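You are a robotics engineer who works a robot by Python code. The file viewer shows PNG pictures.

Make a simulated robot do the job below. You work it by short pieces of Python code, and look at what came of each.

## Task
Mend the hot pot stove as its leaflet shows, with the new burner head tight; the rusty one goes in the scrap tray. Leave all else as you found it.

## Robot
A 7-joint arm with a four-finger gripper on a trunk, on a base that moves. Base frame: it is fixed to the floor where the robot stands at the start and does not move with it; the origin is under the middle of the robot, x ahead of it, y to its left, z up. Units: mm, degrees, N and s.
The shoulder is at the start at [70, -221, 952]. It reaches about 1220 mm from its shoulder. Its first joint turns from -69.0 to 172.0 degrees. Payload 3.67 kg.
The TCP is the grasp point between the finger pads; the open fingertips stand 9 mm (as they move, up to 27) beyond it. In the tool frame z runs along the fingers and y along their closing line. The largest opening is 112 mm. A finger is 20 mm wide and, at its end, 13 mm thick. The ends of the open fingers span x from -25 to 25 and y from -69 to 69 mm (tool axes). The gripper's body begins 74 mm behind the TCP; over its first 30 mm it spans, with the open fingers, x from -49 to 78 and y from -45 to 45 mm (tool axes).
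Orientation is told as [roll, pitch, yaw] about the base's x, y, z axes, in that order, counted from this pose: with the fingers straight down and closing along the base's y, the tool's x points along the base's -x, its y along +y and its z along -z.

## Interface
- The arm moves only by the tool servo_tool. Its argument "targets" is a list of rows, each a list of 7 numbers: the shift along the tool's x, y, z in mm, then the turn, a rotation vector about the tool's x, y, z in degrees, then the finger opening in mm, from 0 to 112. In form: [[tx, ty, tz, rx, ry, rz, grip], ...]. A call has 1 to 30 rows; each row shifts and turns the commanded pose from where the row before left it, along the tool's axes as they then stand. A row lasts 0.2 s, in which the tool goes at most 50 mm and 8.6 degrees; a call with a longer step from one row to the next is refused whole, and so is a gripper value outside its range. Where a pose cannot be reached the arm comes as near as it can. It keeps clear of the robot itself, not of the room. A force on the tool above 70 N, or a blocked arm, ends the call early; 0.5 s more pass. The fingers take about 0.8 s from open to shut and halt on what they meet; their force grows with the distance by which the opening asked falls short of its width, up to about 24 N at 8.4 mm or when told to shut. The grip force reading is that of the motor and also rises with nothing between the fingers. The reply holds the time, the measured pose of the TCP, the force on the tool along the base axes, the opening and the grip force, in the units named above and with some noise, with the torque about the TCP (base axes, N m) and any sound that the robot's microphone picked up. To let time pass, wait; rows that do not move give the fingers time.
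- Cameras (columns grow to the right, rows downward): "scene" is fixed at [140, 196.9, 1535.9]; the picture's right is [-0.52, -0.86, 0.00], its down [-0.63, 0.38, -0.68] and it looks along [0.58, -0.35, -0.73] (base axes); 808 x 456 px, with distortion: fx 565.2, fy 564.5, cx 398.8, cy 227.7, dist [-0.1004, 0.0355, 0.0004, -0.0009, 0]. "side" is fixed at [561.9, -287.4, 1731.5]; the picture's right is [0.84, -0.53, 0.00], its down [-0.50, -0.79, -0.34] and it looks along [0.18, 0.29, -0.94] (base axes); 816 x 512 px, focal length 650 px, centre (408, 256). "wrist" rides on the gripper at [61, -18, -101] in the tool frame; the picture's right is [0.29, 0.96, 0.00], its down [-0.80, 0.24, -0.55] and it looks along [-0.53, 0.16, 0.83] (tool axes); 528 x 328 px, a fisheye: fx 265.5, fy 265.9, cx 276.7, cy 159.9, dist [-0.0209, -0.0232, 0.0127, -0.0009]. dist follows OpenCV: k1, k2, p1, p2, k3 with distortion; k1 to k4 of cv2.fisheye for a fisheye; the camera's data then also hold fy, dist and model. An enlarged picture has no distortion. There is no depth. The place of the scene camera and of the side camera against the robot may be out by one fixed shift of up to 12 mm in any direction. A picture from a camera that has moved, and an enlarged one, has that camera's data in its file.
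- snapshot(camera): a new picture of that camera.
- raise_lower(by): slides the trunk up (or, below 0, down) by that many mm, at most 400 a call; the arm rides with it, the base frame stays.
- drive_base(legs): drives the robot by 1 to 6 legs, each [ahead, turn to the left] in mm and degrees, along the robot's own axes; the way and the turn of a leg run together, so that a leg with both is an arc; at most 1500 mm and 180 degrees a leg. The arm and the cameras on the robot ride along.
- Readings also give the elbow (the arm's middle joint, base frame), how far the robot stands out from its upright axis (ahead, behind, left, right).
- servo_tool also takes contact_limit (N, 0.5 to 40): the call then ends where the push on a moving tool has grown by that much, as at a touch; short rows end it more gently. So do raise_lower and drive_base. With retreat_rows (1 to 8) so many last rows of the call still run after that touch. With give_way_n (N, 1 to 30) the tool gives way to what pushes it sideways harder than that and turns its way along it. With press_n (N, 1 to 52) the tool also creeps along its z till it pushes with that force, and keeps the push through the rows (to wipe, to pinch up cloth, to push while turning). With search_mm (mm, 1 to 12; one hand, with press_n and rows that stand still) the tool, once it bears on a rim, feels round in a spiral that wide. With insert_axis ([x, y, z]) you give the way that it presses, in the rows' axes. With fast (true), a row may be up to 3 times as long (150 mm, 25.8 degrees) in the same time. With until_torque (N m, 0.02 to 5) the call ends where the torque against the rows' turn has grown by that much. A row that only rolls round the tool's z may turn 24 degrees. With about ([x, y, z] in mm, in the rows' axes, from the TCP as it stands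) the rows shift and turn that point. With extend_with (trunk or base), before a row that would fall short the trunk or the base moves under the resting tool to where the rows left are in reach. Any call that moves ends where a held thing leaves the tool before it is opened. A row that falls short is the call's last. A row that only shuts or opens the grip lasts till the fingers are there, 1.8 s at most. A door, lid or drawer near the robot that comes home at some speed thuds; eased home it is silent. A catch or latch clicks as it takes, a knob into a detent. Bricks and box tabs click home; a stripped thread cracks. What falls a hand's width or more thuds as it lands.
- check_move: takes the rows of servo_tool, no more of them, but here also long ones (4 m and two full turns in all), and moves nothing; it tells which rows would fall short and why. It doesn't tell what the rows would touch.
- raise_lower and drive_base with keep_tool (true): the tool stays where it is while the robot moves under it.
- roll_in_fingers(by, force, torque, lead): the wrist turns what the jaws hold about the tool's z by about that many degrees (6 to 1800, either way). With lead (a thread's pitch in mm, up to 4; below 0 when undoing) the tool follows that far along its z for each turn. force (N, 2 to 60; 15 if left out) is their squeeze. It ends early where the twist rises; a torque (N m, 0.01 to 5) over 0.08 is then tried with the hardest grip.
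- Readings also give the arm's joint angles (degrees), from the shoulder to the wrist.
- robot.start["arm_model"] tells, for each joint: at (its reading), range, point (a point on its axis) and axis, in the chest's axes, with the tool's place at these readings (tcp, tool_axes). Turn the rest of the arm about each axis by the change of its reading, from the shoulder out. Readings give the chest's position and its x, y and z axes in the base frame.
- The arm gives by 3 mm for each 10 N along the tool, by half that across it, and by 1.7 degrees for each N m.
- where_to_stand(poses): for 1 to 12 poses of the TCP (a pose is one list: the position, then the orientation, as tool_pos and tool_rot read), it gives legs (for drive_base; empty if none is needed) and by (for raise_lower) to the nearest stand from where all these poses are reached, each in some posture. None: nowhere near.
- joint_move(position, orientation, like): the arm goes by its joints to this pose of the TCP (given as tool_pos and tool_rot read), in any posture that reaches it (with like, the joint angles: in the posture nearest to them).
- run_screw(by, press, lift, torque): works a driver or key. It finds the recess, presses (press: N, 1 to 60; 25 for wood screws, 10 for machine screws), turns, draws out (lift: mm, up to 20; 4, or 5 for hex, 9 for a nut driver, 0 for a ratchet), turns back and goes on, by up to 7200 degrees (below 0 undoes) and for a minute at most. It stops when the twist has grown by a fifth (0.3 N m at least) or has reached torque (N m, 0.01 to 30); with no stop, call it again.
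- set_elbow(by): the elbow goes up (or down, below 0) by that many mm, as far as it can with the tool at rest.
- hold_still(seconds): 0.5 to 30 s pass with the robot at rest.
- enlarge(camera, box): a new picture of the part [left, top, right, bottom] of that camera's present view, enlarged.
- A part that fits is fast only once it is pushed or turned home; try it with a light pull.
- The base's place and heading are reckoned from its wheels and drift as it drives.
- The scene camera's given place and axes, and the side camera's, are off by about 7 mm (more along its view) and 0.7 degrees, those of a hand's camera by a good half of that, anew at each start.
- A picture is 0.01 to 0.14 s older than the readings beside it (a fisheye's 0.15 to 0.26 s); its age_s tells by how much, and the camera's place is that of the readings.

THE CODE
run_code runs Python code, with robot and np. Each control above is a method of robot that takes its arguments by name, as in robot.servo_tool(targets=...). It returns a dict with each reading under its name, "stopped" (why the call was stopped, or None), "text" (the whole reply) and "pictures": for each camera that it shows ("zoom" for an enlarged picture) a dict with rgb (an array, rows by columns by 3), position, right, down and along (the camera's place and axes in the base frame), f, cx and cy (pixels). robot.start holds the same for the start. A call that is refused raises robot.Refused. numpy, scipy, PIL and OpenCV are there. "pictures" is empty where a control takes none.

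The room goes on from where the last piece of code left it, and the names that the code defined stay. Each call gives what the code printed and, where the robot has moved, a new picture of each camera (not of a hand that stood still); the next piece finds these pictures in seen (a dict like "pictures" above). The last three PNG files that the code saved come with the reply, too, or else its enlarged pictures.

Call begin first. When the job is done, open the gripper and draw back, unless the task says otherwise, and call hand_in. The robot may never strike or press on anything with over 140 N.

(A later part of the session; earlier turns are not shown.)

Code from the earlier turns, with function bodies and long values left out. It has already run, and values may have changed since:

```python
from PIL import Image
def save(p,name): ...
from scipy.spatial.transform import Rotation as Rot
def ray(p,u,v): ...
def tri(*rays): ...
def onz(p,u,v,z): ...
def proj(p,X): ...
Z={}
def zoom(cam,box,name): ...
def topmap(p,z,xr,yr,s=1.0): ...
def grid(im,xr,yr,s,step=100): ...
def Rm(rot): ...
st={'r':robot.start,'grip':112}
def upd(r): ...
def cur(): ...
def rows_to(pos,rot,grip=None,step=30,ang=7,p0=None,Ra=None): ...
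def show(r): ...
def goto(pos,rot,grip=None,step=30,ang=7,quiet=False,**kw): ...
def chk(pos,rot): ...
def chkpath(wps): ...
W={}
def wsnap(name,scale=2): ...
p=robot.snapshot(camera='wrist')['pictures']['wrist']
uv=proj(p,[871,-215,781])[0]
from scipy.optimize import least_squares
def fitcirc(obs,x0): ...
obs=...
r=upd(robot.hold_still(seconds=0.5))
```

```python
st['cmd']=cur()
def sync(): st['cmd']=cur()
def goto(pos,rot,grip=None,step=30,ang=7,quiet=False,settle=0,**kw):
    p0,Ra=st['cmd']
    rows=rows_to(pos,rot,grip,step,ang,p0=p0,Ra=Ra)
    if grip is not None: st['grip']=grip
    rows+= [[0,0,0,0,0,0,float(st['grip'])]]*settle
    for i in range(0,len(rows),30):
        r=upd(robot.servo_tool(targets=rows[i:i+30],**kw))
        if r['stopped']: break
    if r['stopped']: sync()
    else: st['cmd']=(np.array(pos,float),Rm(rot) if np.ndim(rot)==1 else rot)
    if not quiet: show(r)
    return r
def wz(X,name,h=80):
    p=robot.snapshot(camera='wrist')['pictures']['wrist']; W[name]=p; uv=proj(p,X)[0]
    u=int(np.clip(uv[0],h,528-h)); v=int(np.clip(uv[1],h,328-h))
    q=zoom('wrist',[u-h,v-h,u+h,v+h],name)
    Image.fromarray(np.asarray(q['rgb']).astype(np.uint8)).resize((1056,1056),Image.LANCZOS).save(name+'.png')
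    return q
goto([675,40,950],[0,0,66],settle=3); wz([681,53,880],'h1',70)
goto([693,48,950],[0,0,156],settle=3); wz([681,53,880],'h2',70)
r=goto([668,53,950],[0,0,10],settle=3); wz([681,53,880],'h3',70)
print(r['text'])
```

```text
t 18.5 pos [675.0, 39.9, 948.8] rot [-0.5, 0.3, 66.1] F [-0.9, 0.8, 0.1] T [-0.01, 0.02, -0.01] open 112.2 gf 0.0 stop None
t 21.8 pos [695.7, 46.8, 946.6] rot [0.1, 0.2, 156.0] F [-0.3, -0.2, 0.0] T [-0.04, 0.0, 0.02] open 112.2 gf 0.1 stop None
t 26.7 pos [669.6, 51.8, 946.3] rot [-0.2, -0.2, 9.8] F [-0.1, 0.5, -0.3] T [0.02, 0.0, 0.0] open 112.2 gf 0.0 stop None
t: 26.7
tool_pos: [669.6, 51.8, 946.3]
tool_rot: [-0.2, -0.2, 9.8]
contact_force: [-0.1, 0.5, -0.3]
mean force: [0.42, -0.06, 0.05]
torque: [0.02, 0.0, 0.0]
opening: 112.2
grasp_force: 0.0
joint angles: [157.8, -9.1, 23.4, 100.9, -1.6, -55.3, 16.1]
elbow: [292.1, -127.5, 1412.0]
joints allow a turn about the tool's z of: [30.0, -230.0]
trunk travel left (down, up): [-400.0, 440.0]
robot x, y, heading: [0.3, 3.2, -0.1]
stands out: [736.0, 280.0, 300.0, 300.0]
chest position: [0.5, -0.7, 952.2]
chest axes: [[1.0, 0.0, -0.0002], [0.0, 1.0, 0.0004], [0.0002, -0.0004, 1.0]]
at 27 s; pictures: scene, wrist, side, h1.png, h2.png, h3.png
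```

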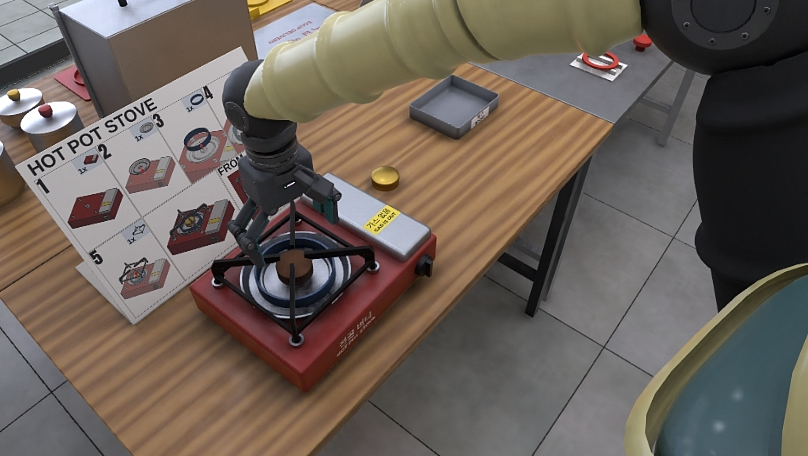

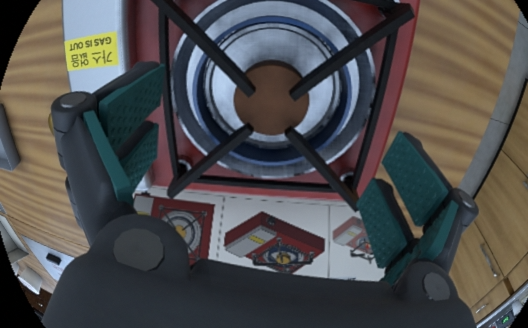

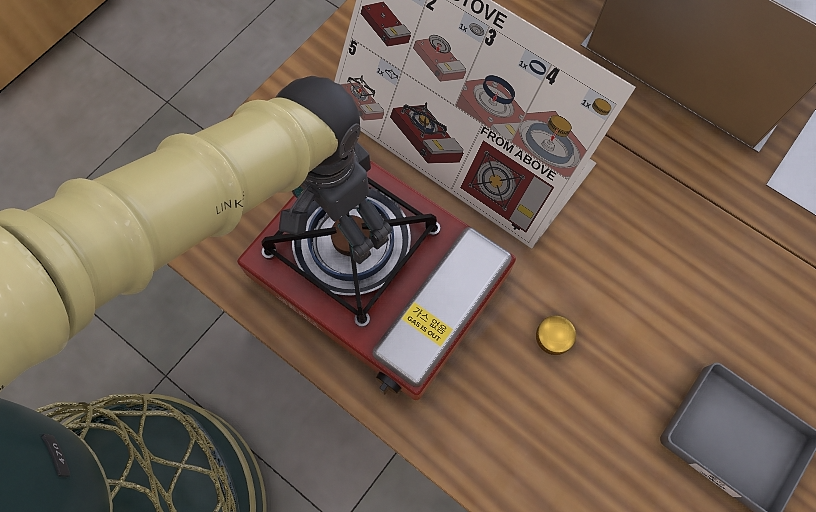

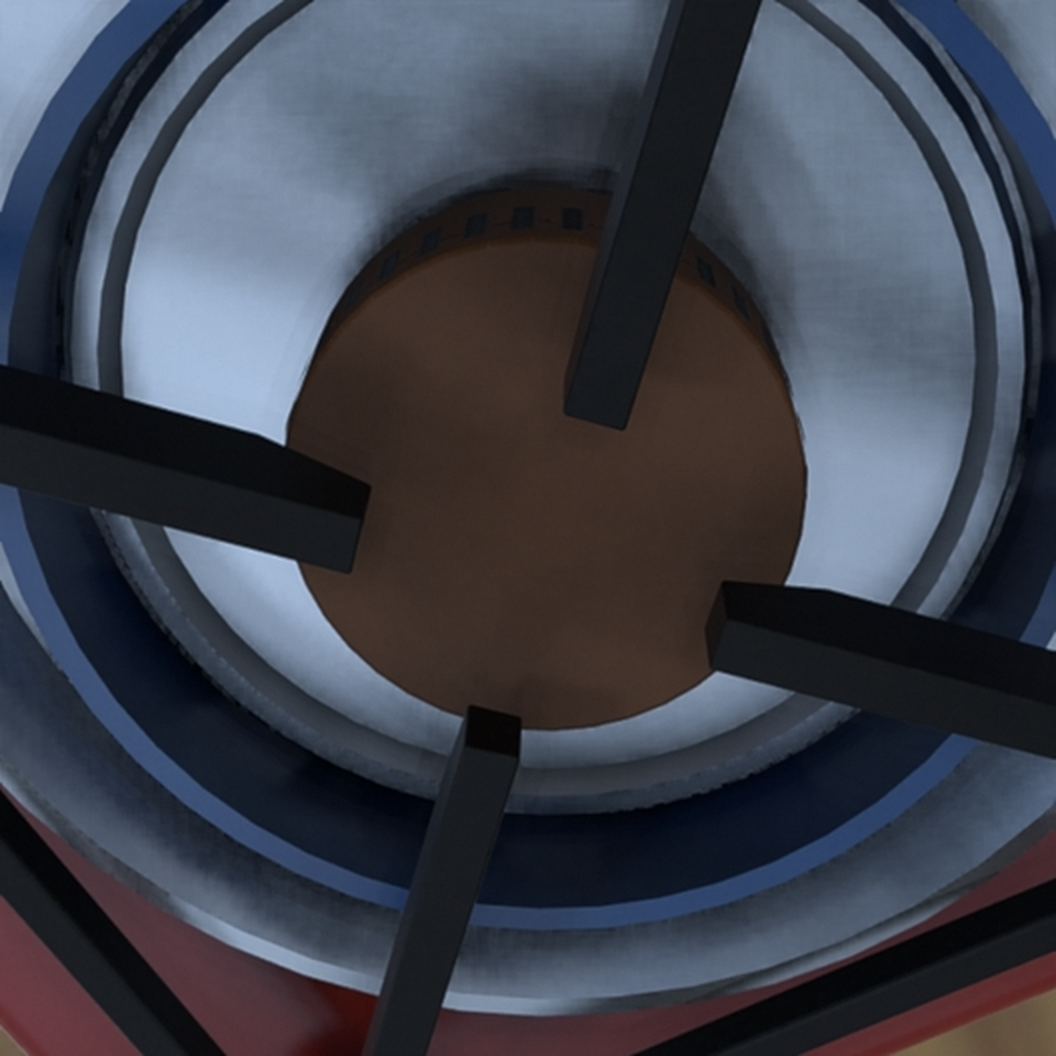

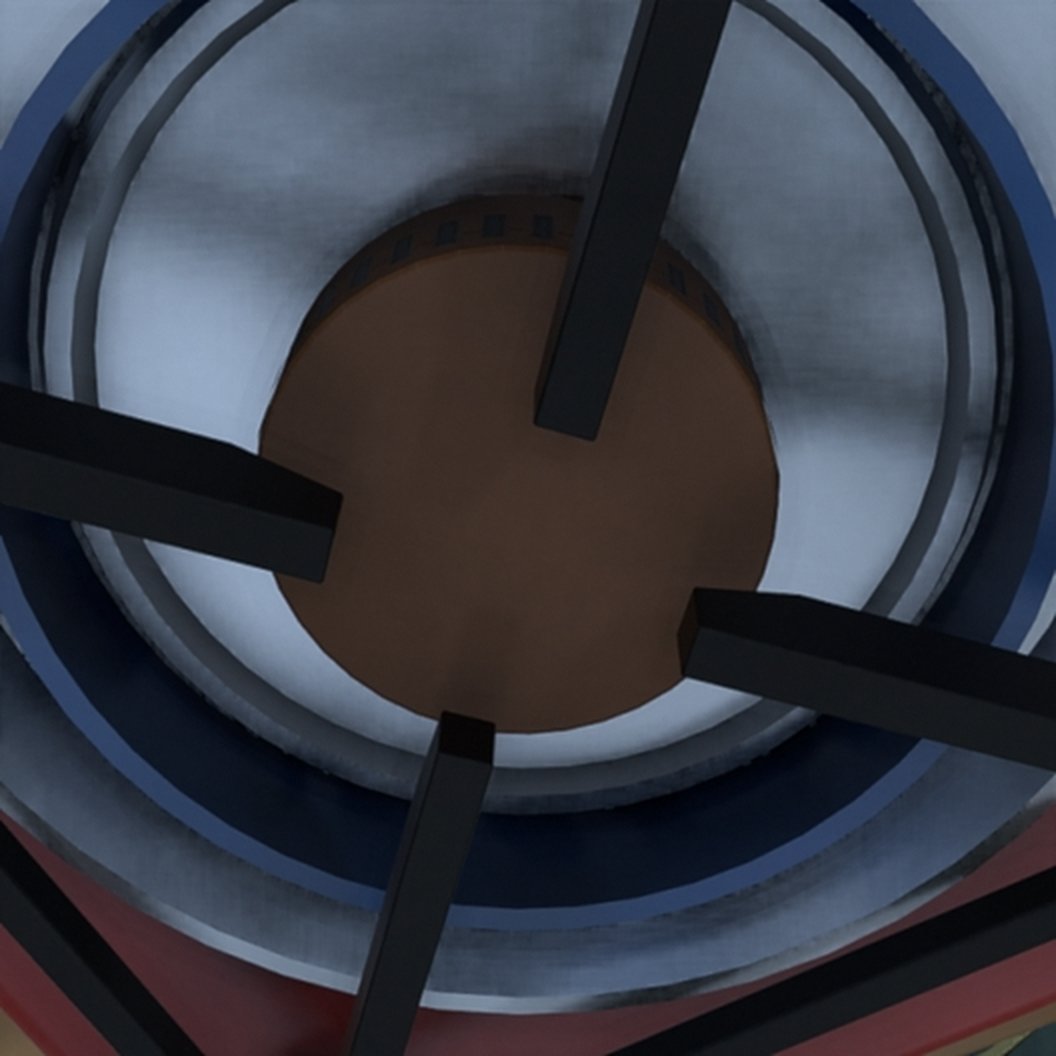

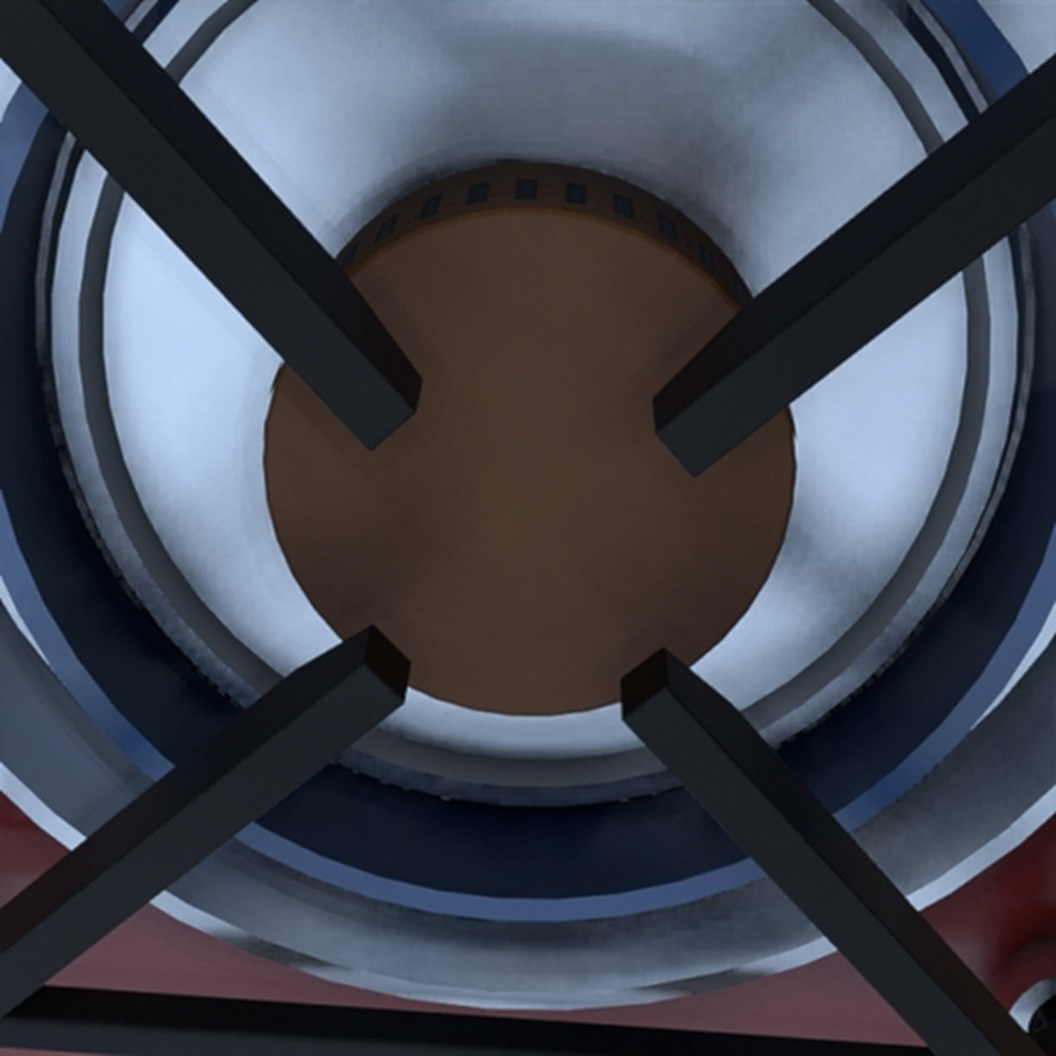

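```python
def hv(u,v): return ((u+.5)/2-.5,(v+.5)/2-.5)
tips={'A':[(595,421),(689,658),(393,430)],'B':[(718,652),(465,761),(676,453)],'C':[(492,753),(326,553),(645,703)],'D':[(354,543),(565,432),(385,684)]}
T={}
for k,l in tips.items():
    X,e=tri(*[ray(Z[n],*hv(*uv)) for n,uv in zip(['h1','h2','h3'],l)]); T[k]=X; print(k,X,e)
print('centre',np.mean(list(T.values()),0), np.degrees(np.arctan2(*(T['C']-T['A'])[[1,0]])), np.degrees(np.arctan2(*(T['B']-T['D'])[[1,0]])))
obsH=[(Z['h1'],[hv(287,470),hv(807,480),hv(550,238),hv(560,730),hv(355,655),hv(690,683)]),
(Z['h2'],[hv(259,470),hv(779,490),hv(520,245),hv(525,733),hv(335,665),hv(660,692)]),
(Z['h3'],[hv(264,462),hv(796,462),hv(528,207),hv(535,716),hv(310,605),hv(750,607)])]
print(fitcirc(obsH,[681,53,873,27]))
obsR=[(Z['h1'],[hv(560,906),hv(200,787),hv(850,823),hv(8,340),hv(170,20)]),
(Z['h2'],[hv(540,908),hv(180,795),hv(850,812),hv(120,40),hv(950,110)]),
(Z['h3'],[hv(540,898),hv(290,840),hv(720,868),hv(100,700),hv(950,700),hv(940,30)])]
print('ring inner top',fitcirc(obsR,[681,53,860,55]))
for n in ['h1','h2','h3']: print(Z[n]['position'],Z[n]['f'])
```

```text
A [672.5  36.3 885.9] [0.9, 2.2, 2.5]
B [663.1  61.  885.6] [1.2, 1.7, 2.6]
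C [687.8  70.7 884.9] [0.7, 1.8, 2.3]
D [697.3  45.8 885.4] [0.7, 2.0, 2.1]
centre [680.1  53.4 885.4] 65.99424070592588 156.02518514974588
(array([680.2,  53.2, 862. ,  28.5]), array([-0. , -0.4, -0.7,  0.6,  1. , -0.6,  1.6, -1.9, -0.6,  0.5,  2.1,
       -1.1,  1.9, -1.3,  1.8, -1.6,  1. , -2.2]))
ring inner top (array([679.9,  53. , 854.3,  59.7]), array([ 0.4,  1.5,  0.5,  1. , -0. , -0. ,  2.3, -0.4,  2. , -2.1, -1.5,
       -0.4, -1.9,  1.9, -3. , -0.3]))
[ 667.1  -22.7 1049. ] 910.1
[ 758.7   39.6 1048.4] 912.5
[ 612.3   23.2 1048.2] 904.6
at 27 s; pictures: none, as the robot has not moved
```

```python
def corr(p,m):
    # m: shift in camera axes (3), rotvec deg in camera axes (3)
    Rc=np.stack([p['right'],p['down'],p['along']],1).astype(float)
    R2=Rc@Rot.from_rotvec(m[3:6],degrees=True).as_matrix()
    q=dict(p); q['position']=np.array(p['position'])+Rc@m[:3]; q['right'],q['down'],q['along']=R2[:,0],R2[:,1],R2[:,2]
    return q
def rres(o_d,X):
    o,d=o_d; return np.cross(X-o,d)
def resid(x):
    m=x[:6]; P=x[6:18].reshape(4,3); H=x[18:22]; N=x[22:25]; Rg=x[25:29]
    out=list(m[:3]/3.0)+list(m[3:]/0.4)
    for i,k in enumerate('ABCD'):
        for n,uv in zip(['h1','h2','h3'],tips[k]):
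            out+=list(rres(ray(corr(Z[n],m),*hv(*uv)),P[i])/0.5)
    for ob,c in ((obsH,H),(obs,np.r_[N,H[3]]),(obsR,Rg)):
        for p,uvs in ob:
            q=corr(p,m)
            for u,v in uvs:
                Q=onz(q,u,v,c[2]); out.append((np.hypot(*(Q[:2]-c[:2]))-c[3])/0.5)
    return np.array(out)
x0=np.r_[np.zeros(6),np.array([T[k] for k in 'ABCD']).ravel(),680,53,862,28,870,-213,774,680,53,854,59]
s=least_squares(resid,x0); x=s.x
cov=np.linalg.inv(s.jac.T@s.jac); sd=np.sqrt(np.diag(cov))
np.set_printoptions(precision=2,suppress=True)
print('m',x[:6],sd[:6]);print(x[6:18].reshape(4,3),sd[6:9]);print('H',x[18:22],sd[18:22],'N',x[22:25],sd[22:25],'ring',x[25:29]);print(np.std(s.fun))
MW=x[:6].copy()
```

```text
m [ 3.38  1.05  0.12 -0.34 -0.5   0.18] [0.73 2.28 2.68 0.24 0.25 0.35]
[[671.4   36.84 890.33]
 [662.33  61.01 890.23]
 [686.51  70.35 889.39]
 [695.76  46.02 889.79]] [0.4  0.47 4.4 ]
H [679.21  53.52 866.93  27.95] [0.2  0.19 4.62 0.53] N [ 869.58 -212.49  779.44] [0.32 0.4  4.85] ring [679.18  53.28 860.1   58.28]
1.0692273891818858
at 27 s; pictures: none, as the robot has not moved
```

```python
def fine(pos,rot,tol=0.5,n=3,quiet=False,**kw):
    R1=Rm(rot) if np.ndim(rot)==1 else rot
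    for i in range(n):
        p,R=cur()
        e=np.array(pos)-p; a=Rot.from_matrix(R.T@R1).magnitude()*57.3
        if np.linalg.norm(e)<tol and a<0.3: break
        sync(); r=goto(pos,R1,settle=2,quiet=True,**kw)
        if r['stopped']: break
    st['cmd']=(np.array(pos,float),R1)
    if not quiet: show(st['r'])
    return st['r']
def grip(g,n=1):
    st['grip']=g; r=upd(robot.servo_tool(targets=[[0,0,0,0,0,0,g]]*n)); show(r); return r
CEN=np.array([679.2,53.5])
uA=np.array([np.cos(np.radians(246)),np.sin(np.radians(246))])
GA=CEN+45*uA; print(GA)
goto([*GA,950],[0,0,66]); grip(0,2)
fine([*GA,935],[0,0,66])
r=goto([*GA,905],[0,0,66],step=1.5,contact_limit=2)
print(r['text'])
wsnap('w3')
```

```text
[660.9   12.39]
t 28.8 pos [663.5, 12.5, 947.4] rot [-0.5, 0.1, 66.0] F [0.4, 0.3, -0.3] T [-0.01, -0.01, -0.01] open 112.2 gf 0.0 stop None
t 29.9 pos [663.1, 11.1, 947.8] rot [-0.3, 0.1, 66.1] F [-0.1, 0.1, -0.5] T [-0.01, -0.02, 0.01] open 0.3 gf 19.0 stop None
t 32.3 pos [660.3, 11.1, 935.5] rot [-0.3, 0.2, 65.7] F [0.6, -0.5, -1.6] T [-0.03, 0.03, -0.05] open 0.3 gf 18.8 stop None
t 36.4 pos [660.5, 11.7, 912.1] rot [-0.3, 0.2, 65.8] F [0.2, 0.4, 0.3] T [0.0, -0.03, 0.02] open 0.3 gf 19.6 stop stopped in row 18: the force on the tool changed by as much as was asked; the commanded pose now lies on the row's line, as far along as the tool got
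t: 36.4
tool_pos: [660.5, 11.7, 912.1]
tool_rot: [-0.3, 0.2, 65.8]
contact_force: [0.2, 0.4, 0.3]
torque: [0.0, -0.03, 0.02]
opening: 0.3
grasp_force: 19.6
joint angles: [151.6, 4.4, 31.8, 106.1, -23.1, -53.3, -24.5]
elbow: [344.2, -246.1, 1394.9]
joints allow a turn about the tool's z of: [90.0, -180.0]
trunk travel left (down, up): [-400.0, 440.0]
robot x, y, heading: [0.3, 3.2, -0.1]
stands out: [729.0, 280.0, 300.0, 324.0]
chest position: [0.4, -0.6, 952.3]
chest axes: [[1.0, 0.0, -0.0001], [0.0, 1.0, 0.0002], [0.0001, -0.0002, 1.0]]
stopped in row 18: the force on the tool changed by as much as was asked; the commanded pose now lies on the row's line, as far along as the tool got
at 36 s; pictures: scene, wrist, side, w3.png
```

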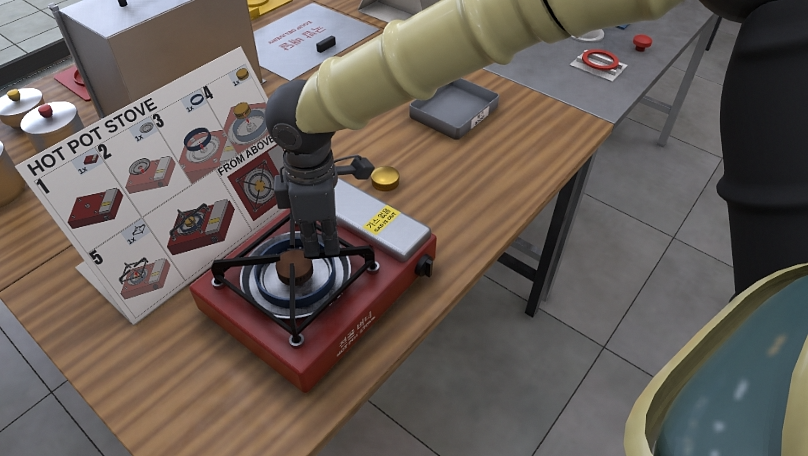

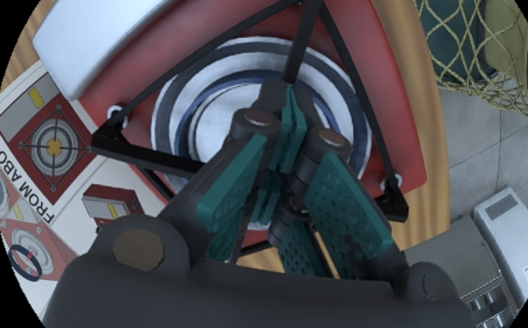

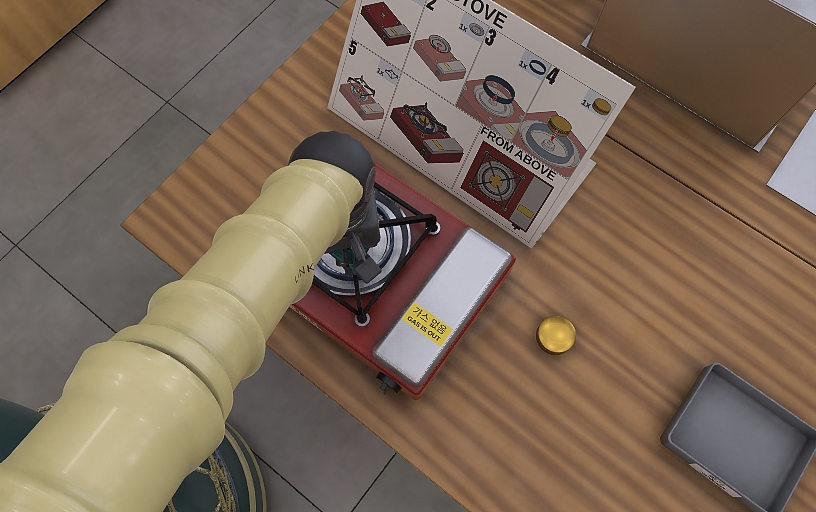

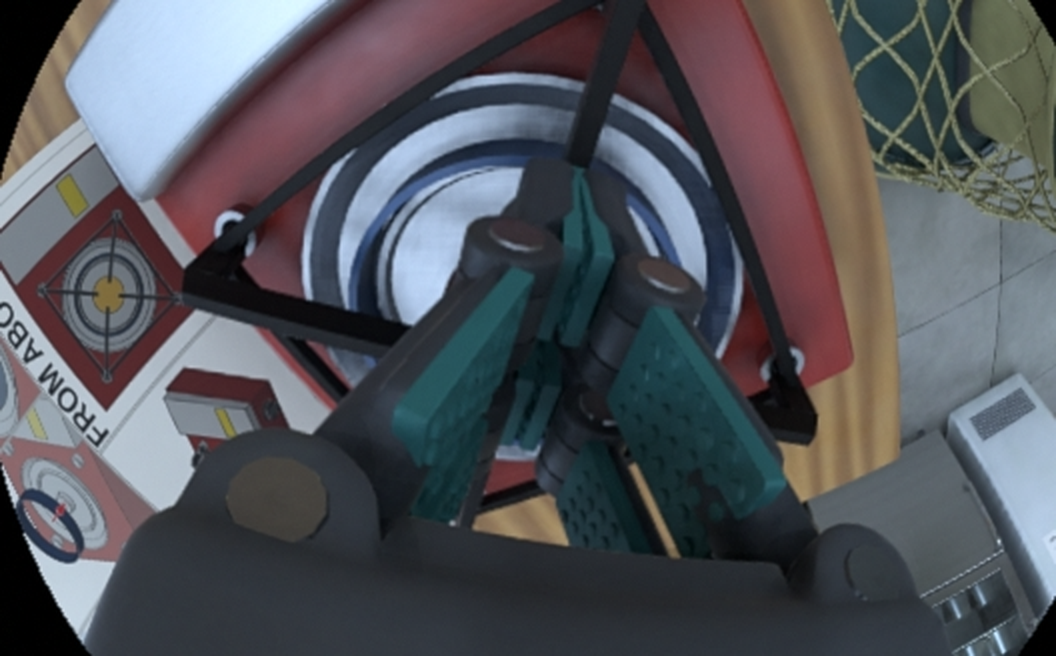

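```python
def step(d,n=4):
    p,R=st['cmd']; 
    r=goto(p+np.array(d,float),R,settle=n,quiet=True)
    print('pos',r['tool_pos'],'rot',r['tool_rot'],'Fmean',r.get('mean force'),'T',r['torque'],'open',r['opening'],r['stopped'] or '')
    return r
for i in range(4):
    r=step([0,0,-1])
    if r['mean force'][2]>3: break
```

```text
pos [660.5, 11.7, 912.1] rot [-0.3, 0.2, 65.8] Fmean [-0.04, 0.15, 0.65] T [0.04, -0.02, -0.02] open 0.3 
pos [660.5, 11.7, 912.1] rot [-0.3, 0.1, 65.8] Fmean [-0.04, 0.43, 2.72] T [0.05, -0.02, -0.02] open 0.3 
pos [660.4, 11.7, 912.1] rot [-0.4, 0.0, 65.9] Fmean [-0.66, 0.22, 7.28] T [0.03, 0.01, -0.02] open 0.3
at 40 s; pictures: scene, wrist, side
```

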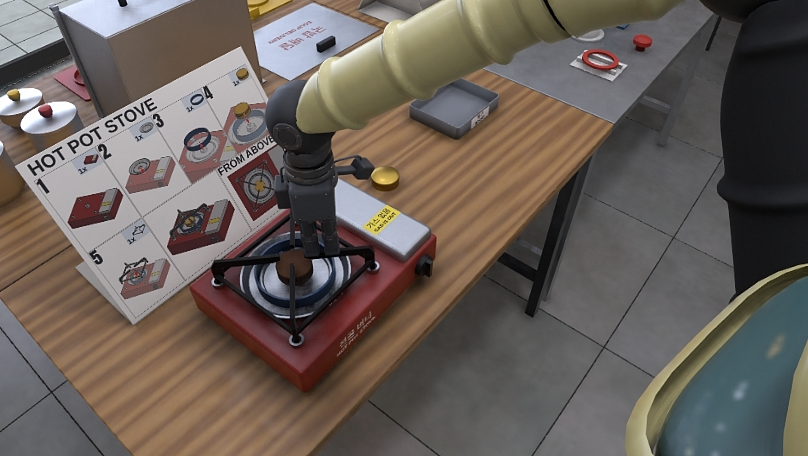

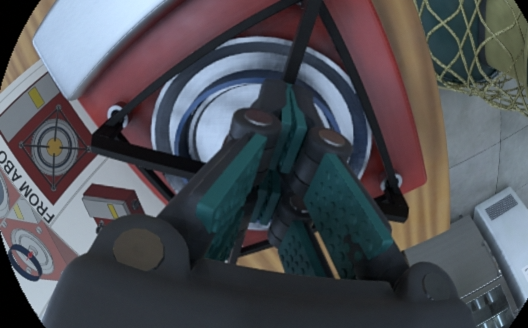

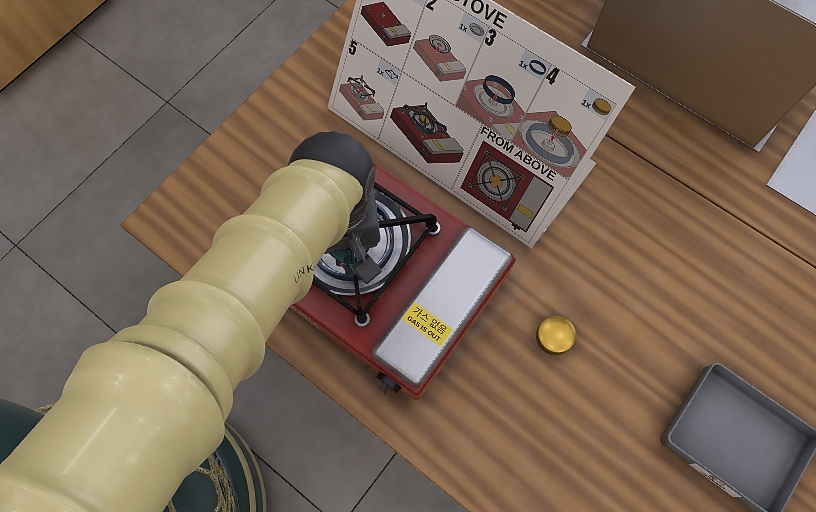

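```python
sync(); goto([*GA,922],[0,0,66],settle=1); grip(28,2)
fine([*GA,918],[0,0,66])
r=goto([*GA,897],[0,0,66],step=3,contact_limit=4,settle=2)
fine([*GA,897],[0,0,66])
wsnap('w4')
zoom('scene',[230,190,400,320],'c')
```

```text
t 40.4 pos [661.8, 12.6, 921.0] rot [0.2, 0.0, 65.8] F [0.9, 0.1, -0.7] T [0.0, 0.0, 0.03] open 0.3 gf 18.7 stop None
t 41.4 pos [661.7, 12.5, 921.1] rot [0.2, 0.0, 65.8] F [-0.1, 0.0, 0.2] T [-0.01, -0.01, -0.02] open 28.0 gf 0.1 stop None
t 43.6 pos [661.3, 11.5, 918.3] rot [0.3, 0.4, 65.8] F [0.1, 0.3, -0.6] T [0.02, 0.0, 0.02] open 28.0 gf 0.1 stop None
t 45.6 pos [660.7, 9.3, 897.6] rot [0.2, 0.4, 65.8] F [0.5, 0.7, 0.3] T [-0.01, 0.04, 0.0] open 28.0 gf 0.0 stop None
t 48.0 pos [660.9, 13.5, 899.4] rot [0.3, -0.1, 66.3] F [0.3, 0.4, -0.1] T [-0.02, 0.01, 0.0] open 28.0 gf 0.1 stop None
at 48 s; pictures: scene, wrist, side, w4.png, c.png
```

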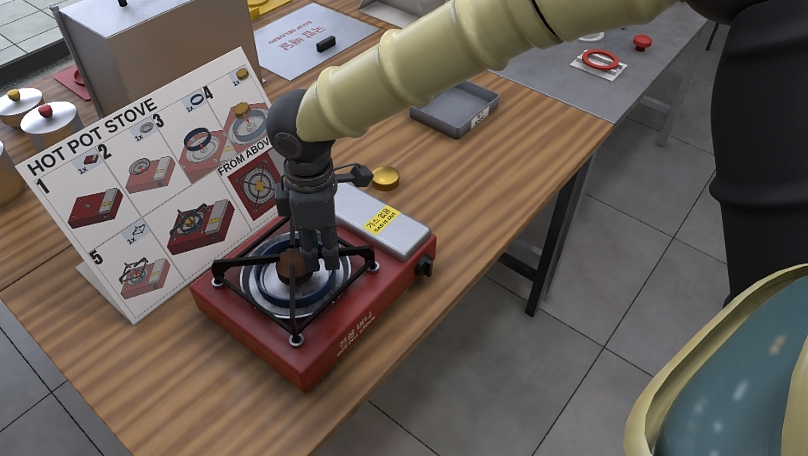

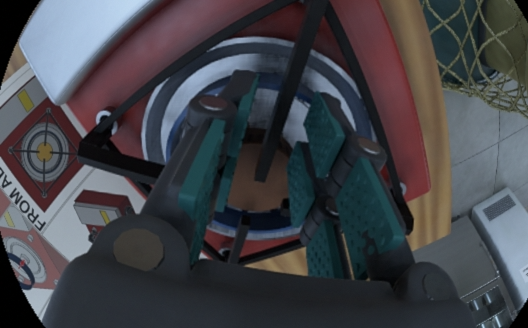

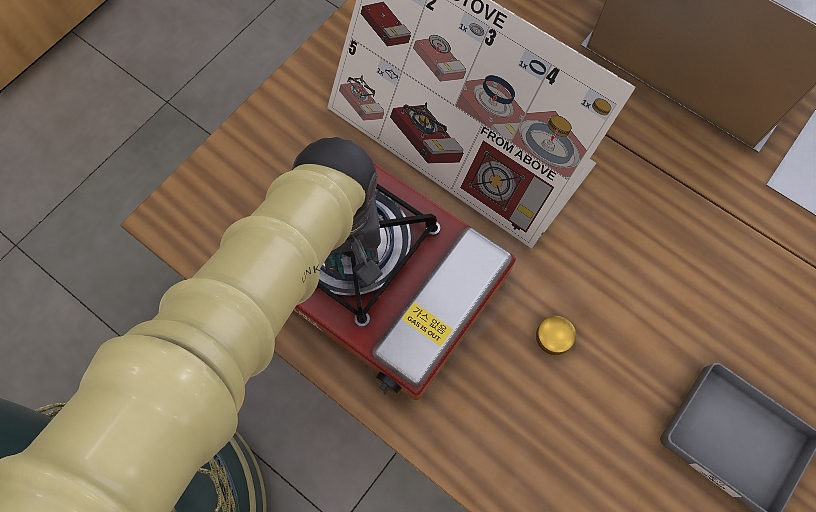

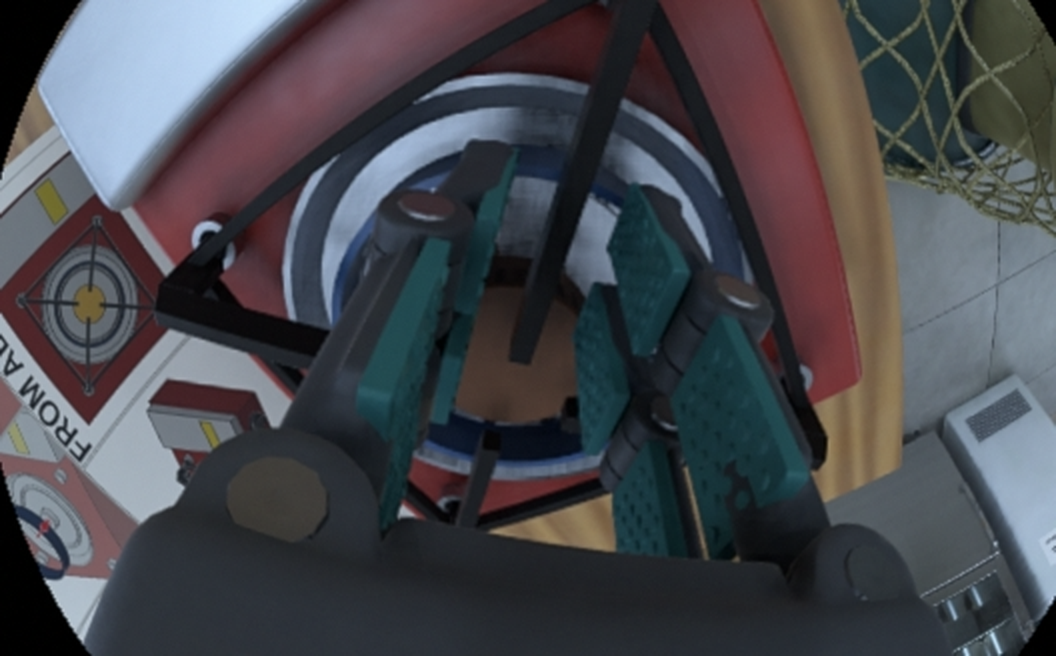

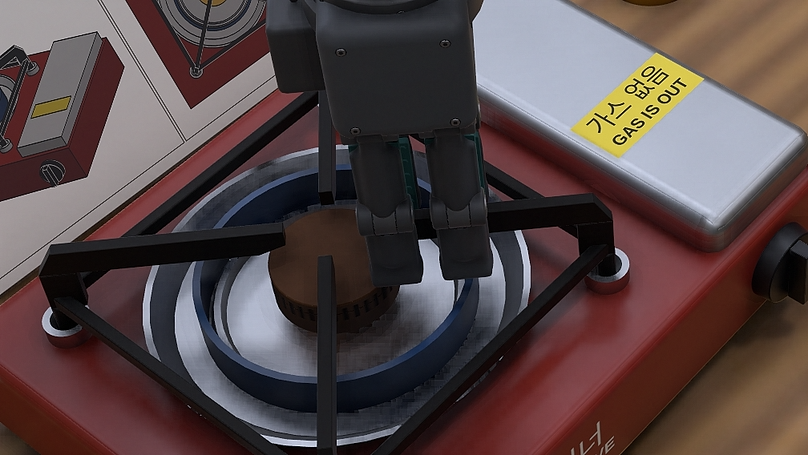

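```python
sync(); step([0,0,-2])
grip(10,1); grip(0,3)
r=upd(robot.hold_still(seconds=1)); show(r); print(r['mean force'])
G0=(np.array(r['tool_pos']),np.array(r['tool_rot']))
W['g0']=robot.snapshot(camera='wrist')['pictures']['wrist']
for i in range(3): step([0,0,2])
wsnap('w5')
```

```text
pos [660.4, 12.8, 896.6] rot [0.3, -0.1, 66.3] Fmean [0.19, -0.02, 0.32] T [0.01, 0.04, 0.01] open 28.0 
t 49.6 pos [660.6, 12.6, 896.4] rot [0.3, -0.1, 66.3] F [0.2, -0.2, 0.0] T [-0.03, 0.0, 0.0] open 10.1 gf 0.0 stop None
t 51.0 pos [660.1, 12.8, 896.2] rot [0.1, -0.1, 66.4] F [0.8, -0.3, -0.3] T [0.04, -0.03, 0.11] open 6.1 gf 24.0 stop None
t 52.0 pos [660.1, 12.8, 896.2] rot [0.1, -0.1, 66.4] F [0.7, 0.3, 0.6] T [0.04, -0.05, 0.04] open 6.1 gf 23.8 stop None
[0.89, -0.3, 0.08]
pos [660.4, 12.3, 896.6] rot [0.2, 0.0, 66.4] Fmean [-0.15, 0.48, -4.52] T [-0.06, 0.05, 0.02] open 6.1 
pos [661.4, 11.6, 897.6] rot [0.2, 0.3, 66.5] Fmean [1.42, 0.85, -6.45] T [-0.2, 0.08, 0.12] open 6.1 
pos [661.6, 11.4, 898.5] rot [0.2, 0.2, 66.4] Fmean [0.81, 0.98, -5.7] T [-0.22, 0.07, 0.09] open 6.1
at 55 s; pictures: scene, wrist, side, w5.png
```

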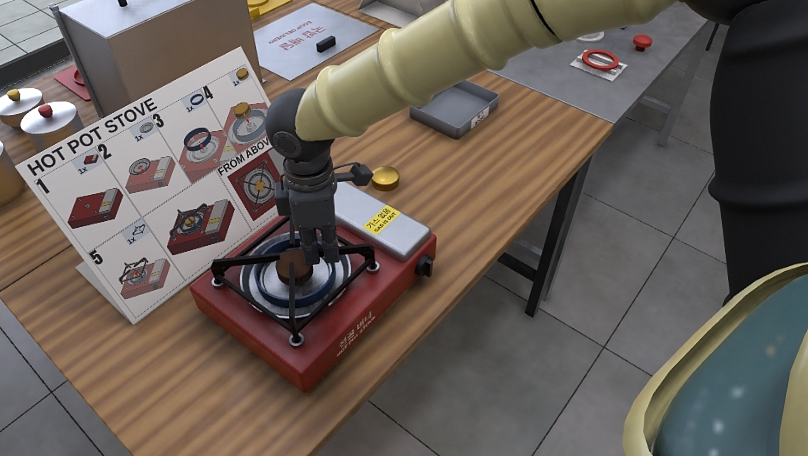

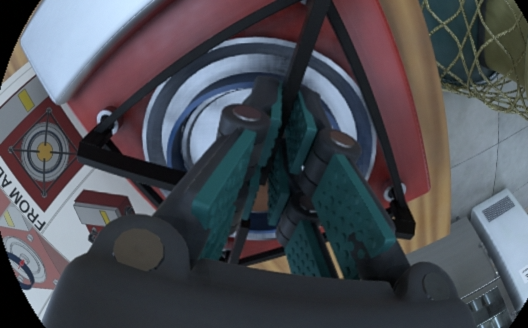

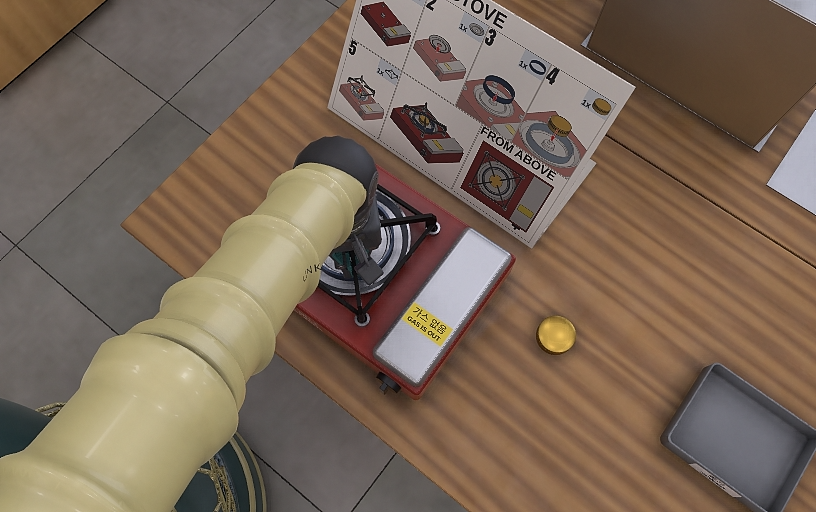

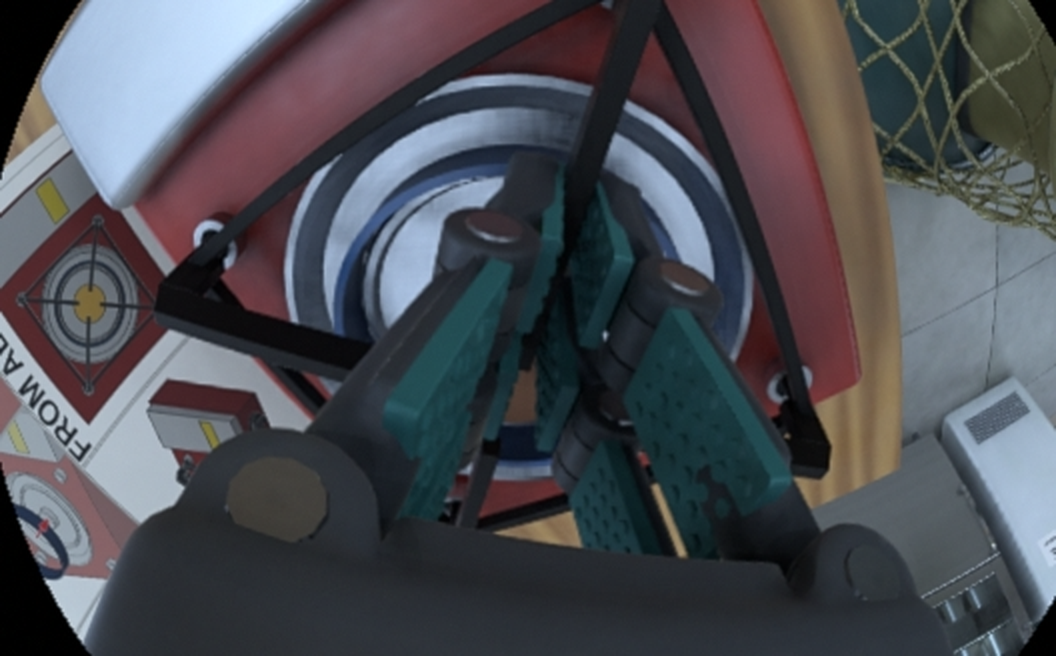

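```python
for i in range(6):
    r=step([0,0,3],3)
    if r['mean force'][2]<-12 or r['stopped']: break
wsnap('w6'); zoom('scene',[195,195,395,355],'c')
```

```text
pos [662.5, 11.7, 903.8] rot [0.3, 0.3, 66.4] Fmean [-0.13, -0.3, -4.72] T [-0.2, 0.08, 0.0] open 6.1 
pos [659.9, 12.2, 909.1] rot [0.1, -0.3, 66.3] Fmean [-0.09, -0.28, -5.92] T [-0.24, 0.12, 0.0] open 6.1 
pos [660.7, 12.9, 912.4] rot [0.1, -0.2, 66.3] Fmean [-0.13, -0.16, 1.11] T [-0.08, 0.05, 0.02] open 0.1 
pos [661.5, 11.5, 912.9] rot [0.1, -0.2, 66.3] Fmean None T [-0.02, 0.0, -0.02] open 0.1 stopped in row 2: the held thing left the tool; the commanded pose is now the measured one
Traceback (most recent call last):
  File "code18", line 4, in <module>
    if r['mean force'][2]<-12 or r['stopped']: break
       ~^^^^^^^^^^^^^^
KeyError: 'mean force'
at 60 s; pictures: scene, wrist, side
```

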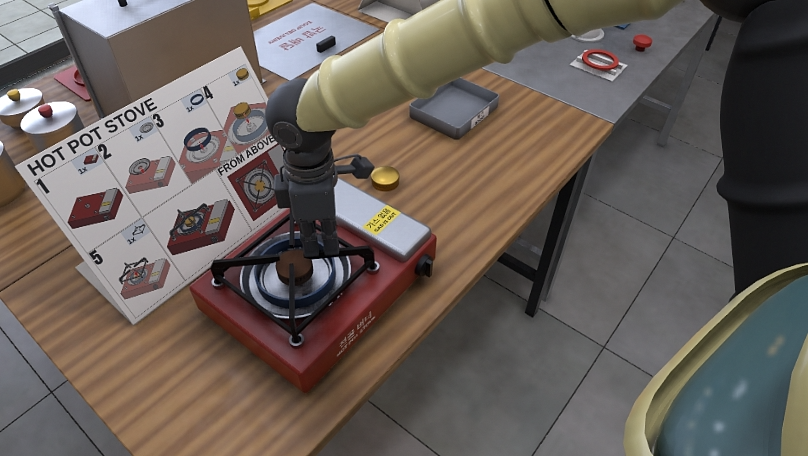

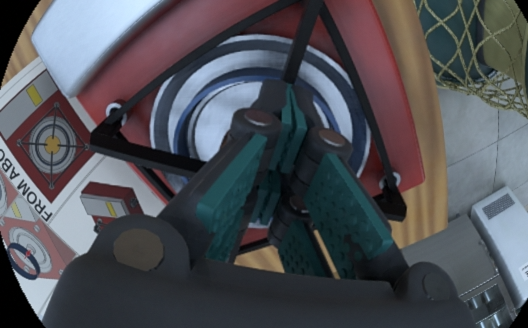

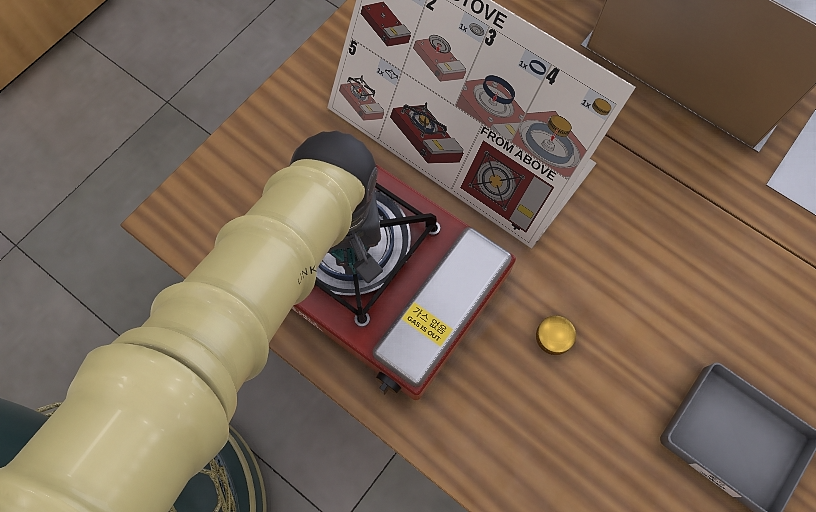

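```python
sync(); goto([*GA,935],[0,0,66]); grip(78,1)
goto([*CEN,935],[0,0,21],settle=2)
fine([*CEN,935],[0,0,21],n=1)
wsnap('w6'); zoom('scene',[195,195,395,355],'c'); wz([*CEN,880],'h4',70)
```

```text
t 60.3 pos [661.3, 12.2, 936.2] rot [0.0, 0.1, 65.8] F [0.4, -0.1, -0.1] T [0.01, 0.03, 0.0] open 0.1 gf 19.8 stop None
t 61.1 pos [661.0, 13.4, 935.8] rot [0.0, 0.1, 65.8] F [-0.3, -0.7, 0.1] T [0.01, 0.01, -0.01] open 78.3 gf 0.0 stop None
t 63.2 pos [678.7, 55.0, 934.4] rot [-0.1, 0.1, 20.9] F [0.9, -1.1, 0.7] T [0.05, 0.01, -0.01] open 78.3 gf 0.1 stop None
t 63.8 pos [678.0, 52.0, 936.2] rot [-0.1, 0.1, 20.9] F [0.3, 1.1, -0.2] T [-0.05, 0.0, 0.01] open 78.3 gf 0.1 stop None
at 64 s; pictures: scene, wrist, side, w6.png, c.png, h4.png
```

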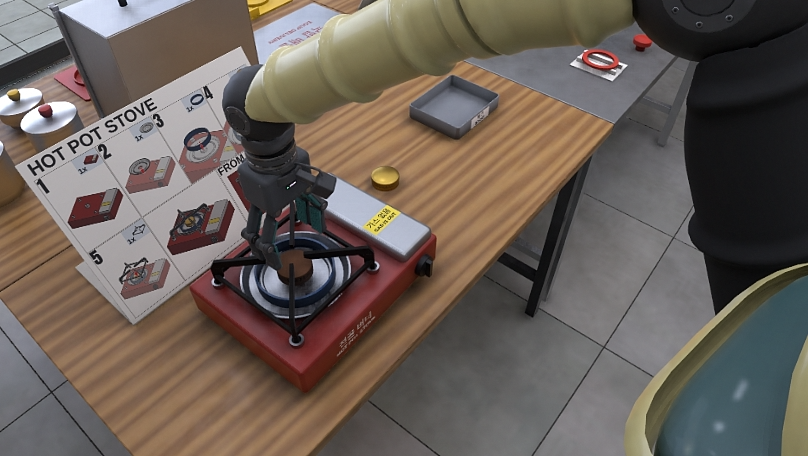

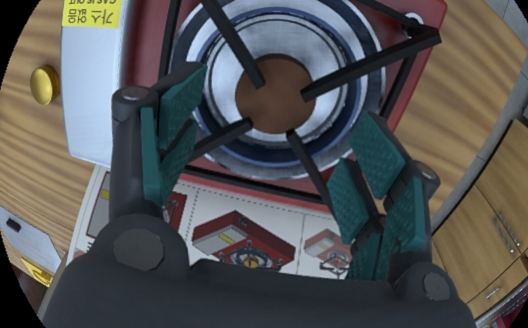

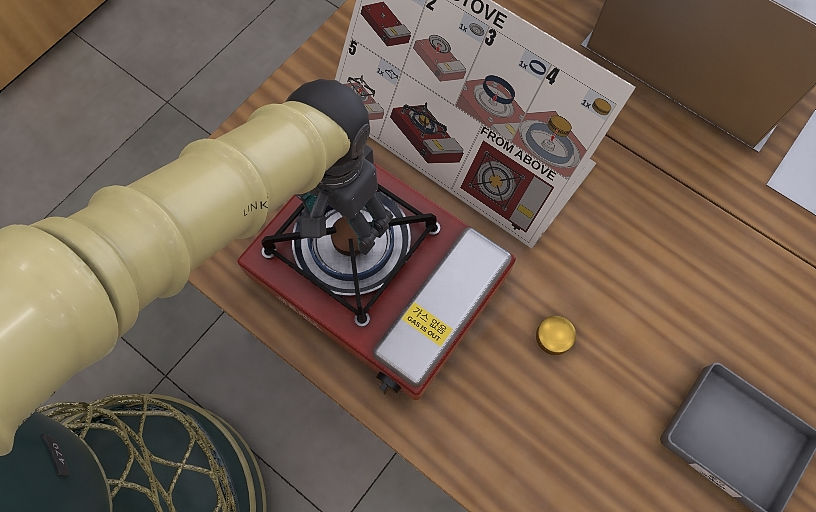

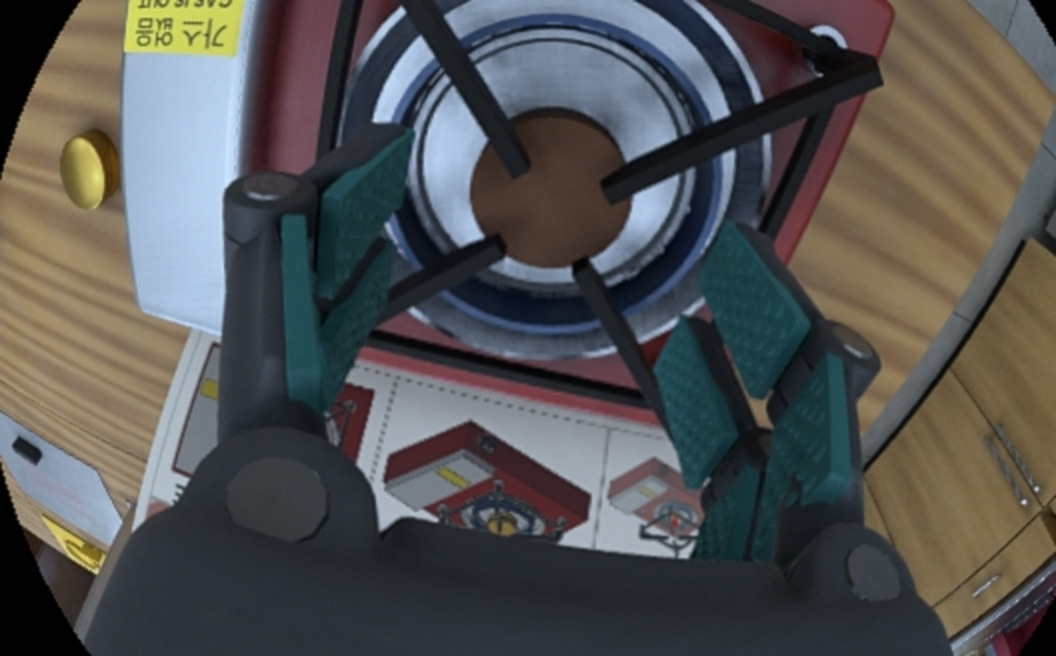

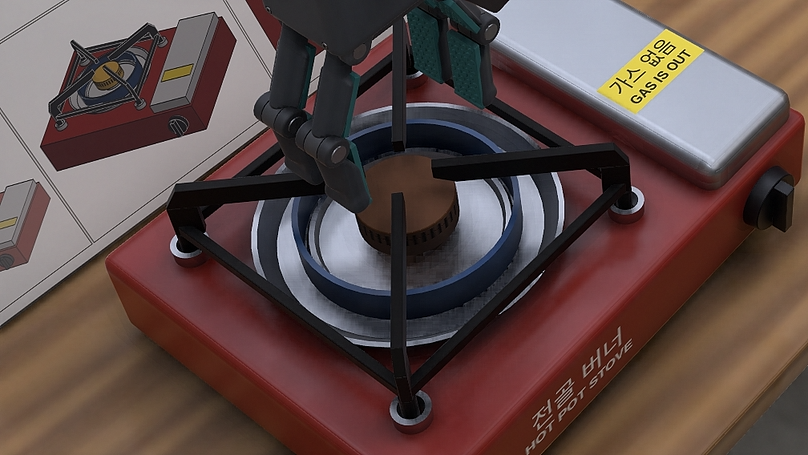

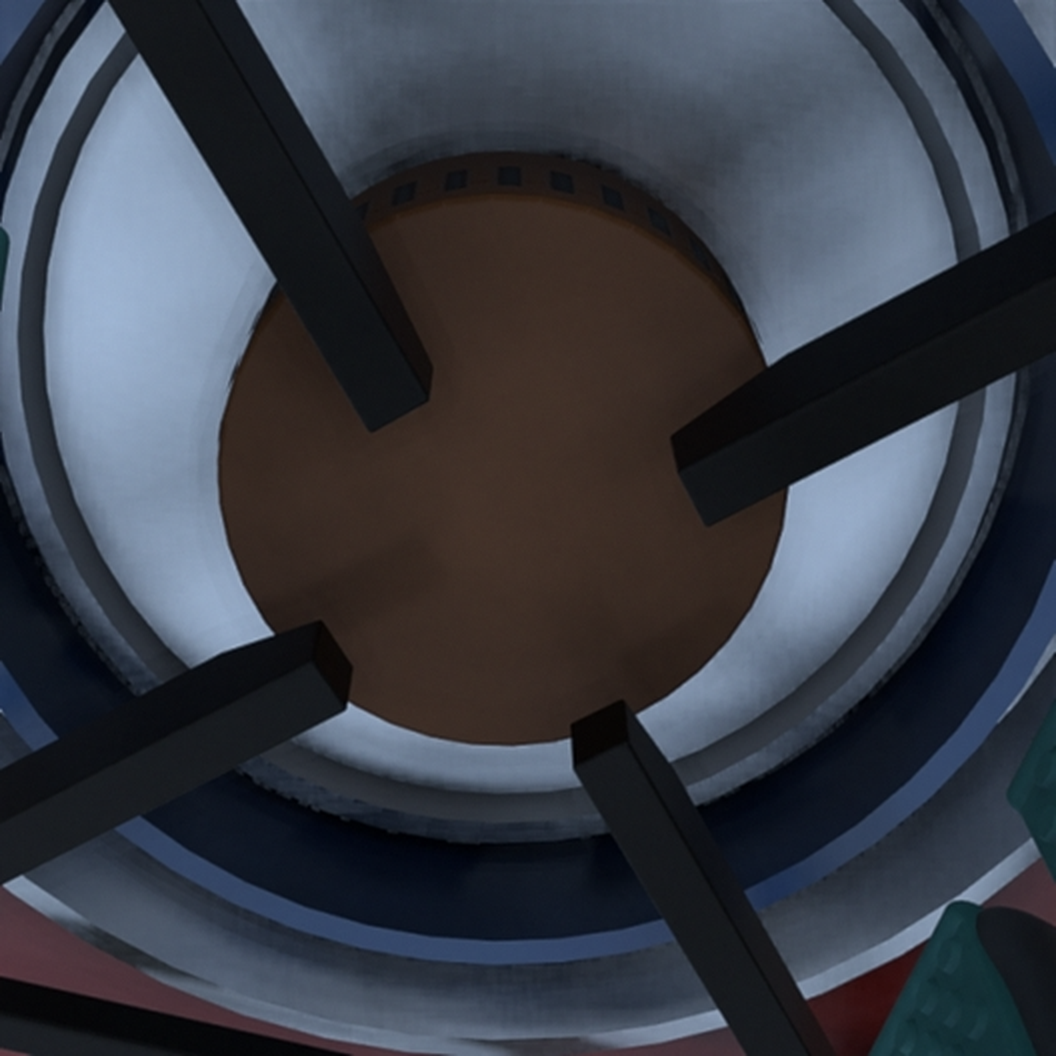

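```python
sync(); grip(74,1)
r=goto([*CEN,892],[0,0,21],step=4,contact_limit=4,settle=2)
wsnap('w7'); zoom('scene',[230,190,400,320],'c')
```

```text
t 64.5 pos [678.3, 52.1, 935.7] rot [0.1, -0.1, 21.0] F [0.5, -1.3, 0.7] T [-0.02, 0.01, 0.01] open 74.4 gf 0.1 stop None
t 67.4 pos [680.3, 54.9, 892.9] rot [0.1, -0.1, 21.0] F [1.2, 0.0, 0.2] T [0.0, 0.0, 0.0] open 74.4 gf 0.1 stop None
at 67 s; pictures: scene, wrist, side, w7.png, c.png
```

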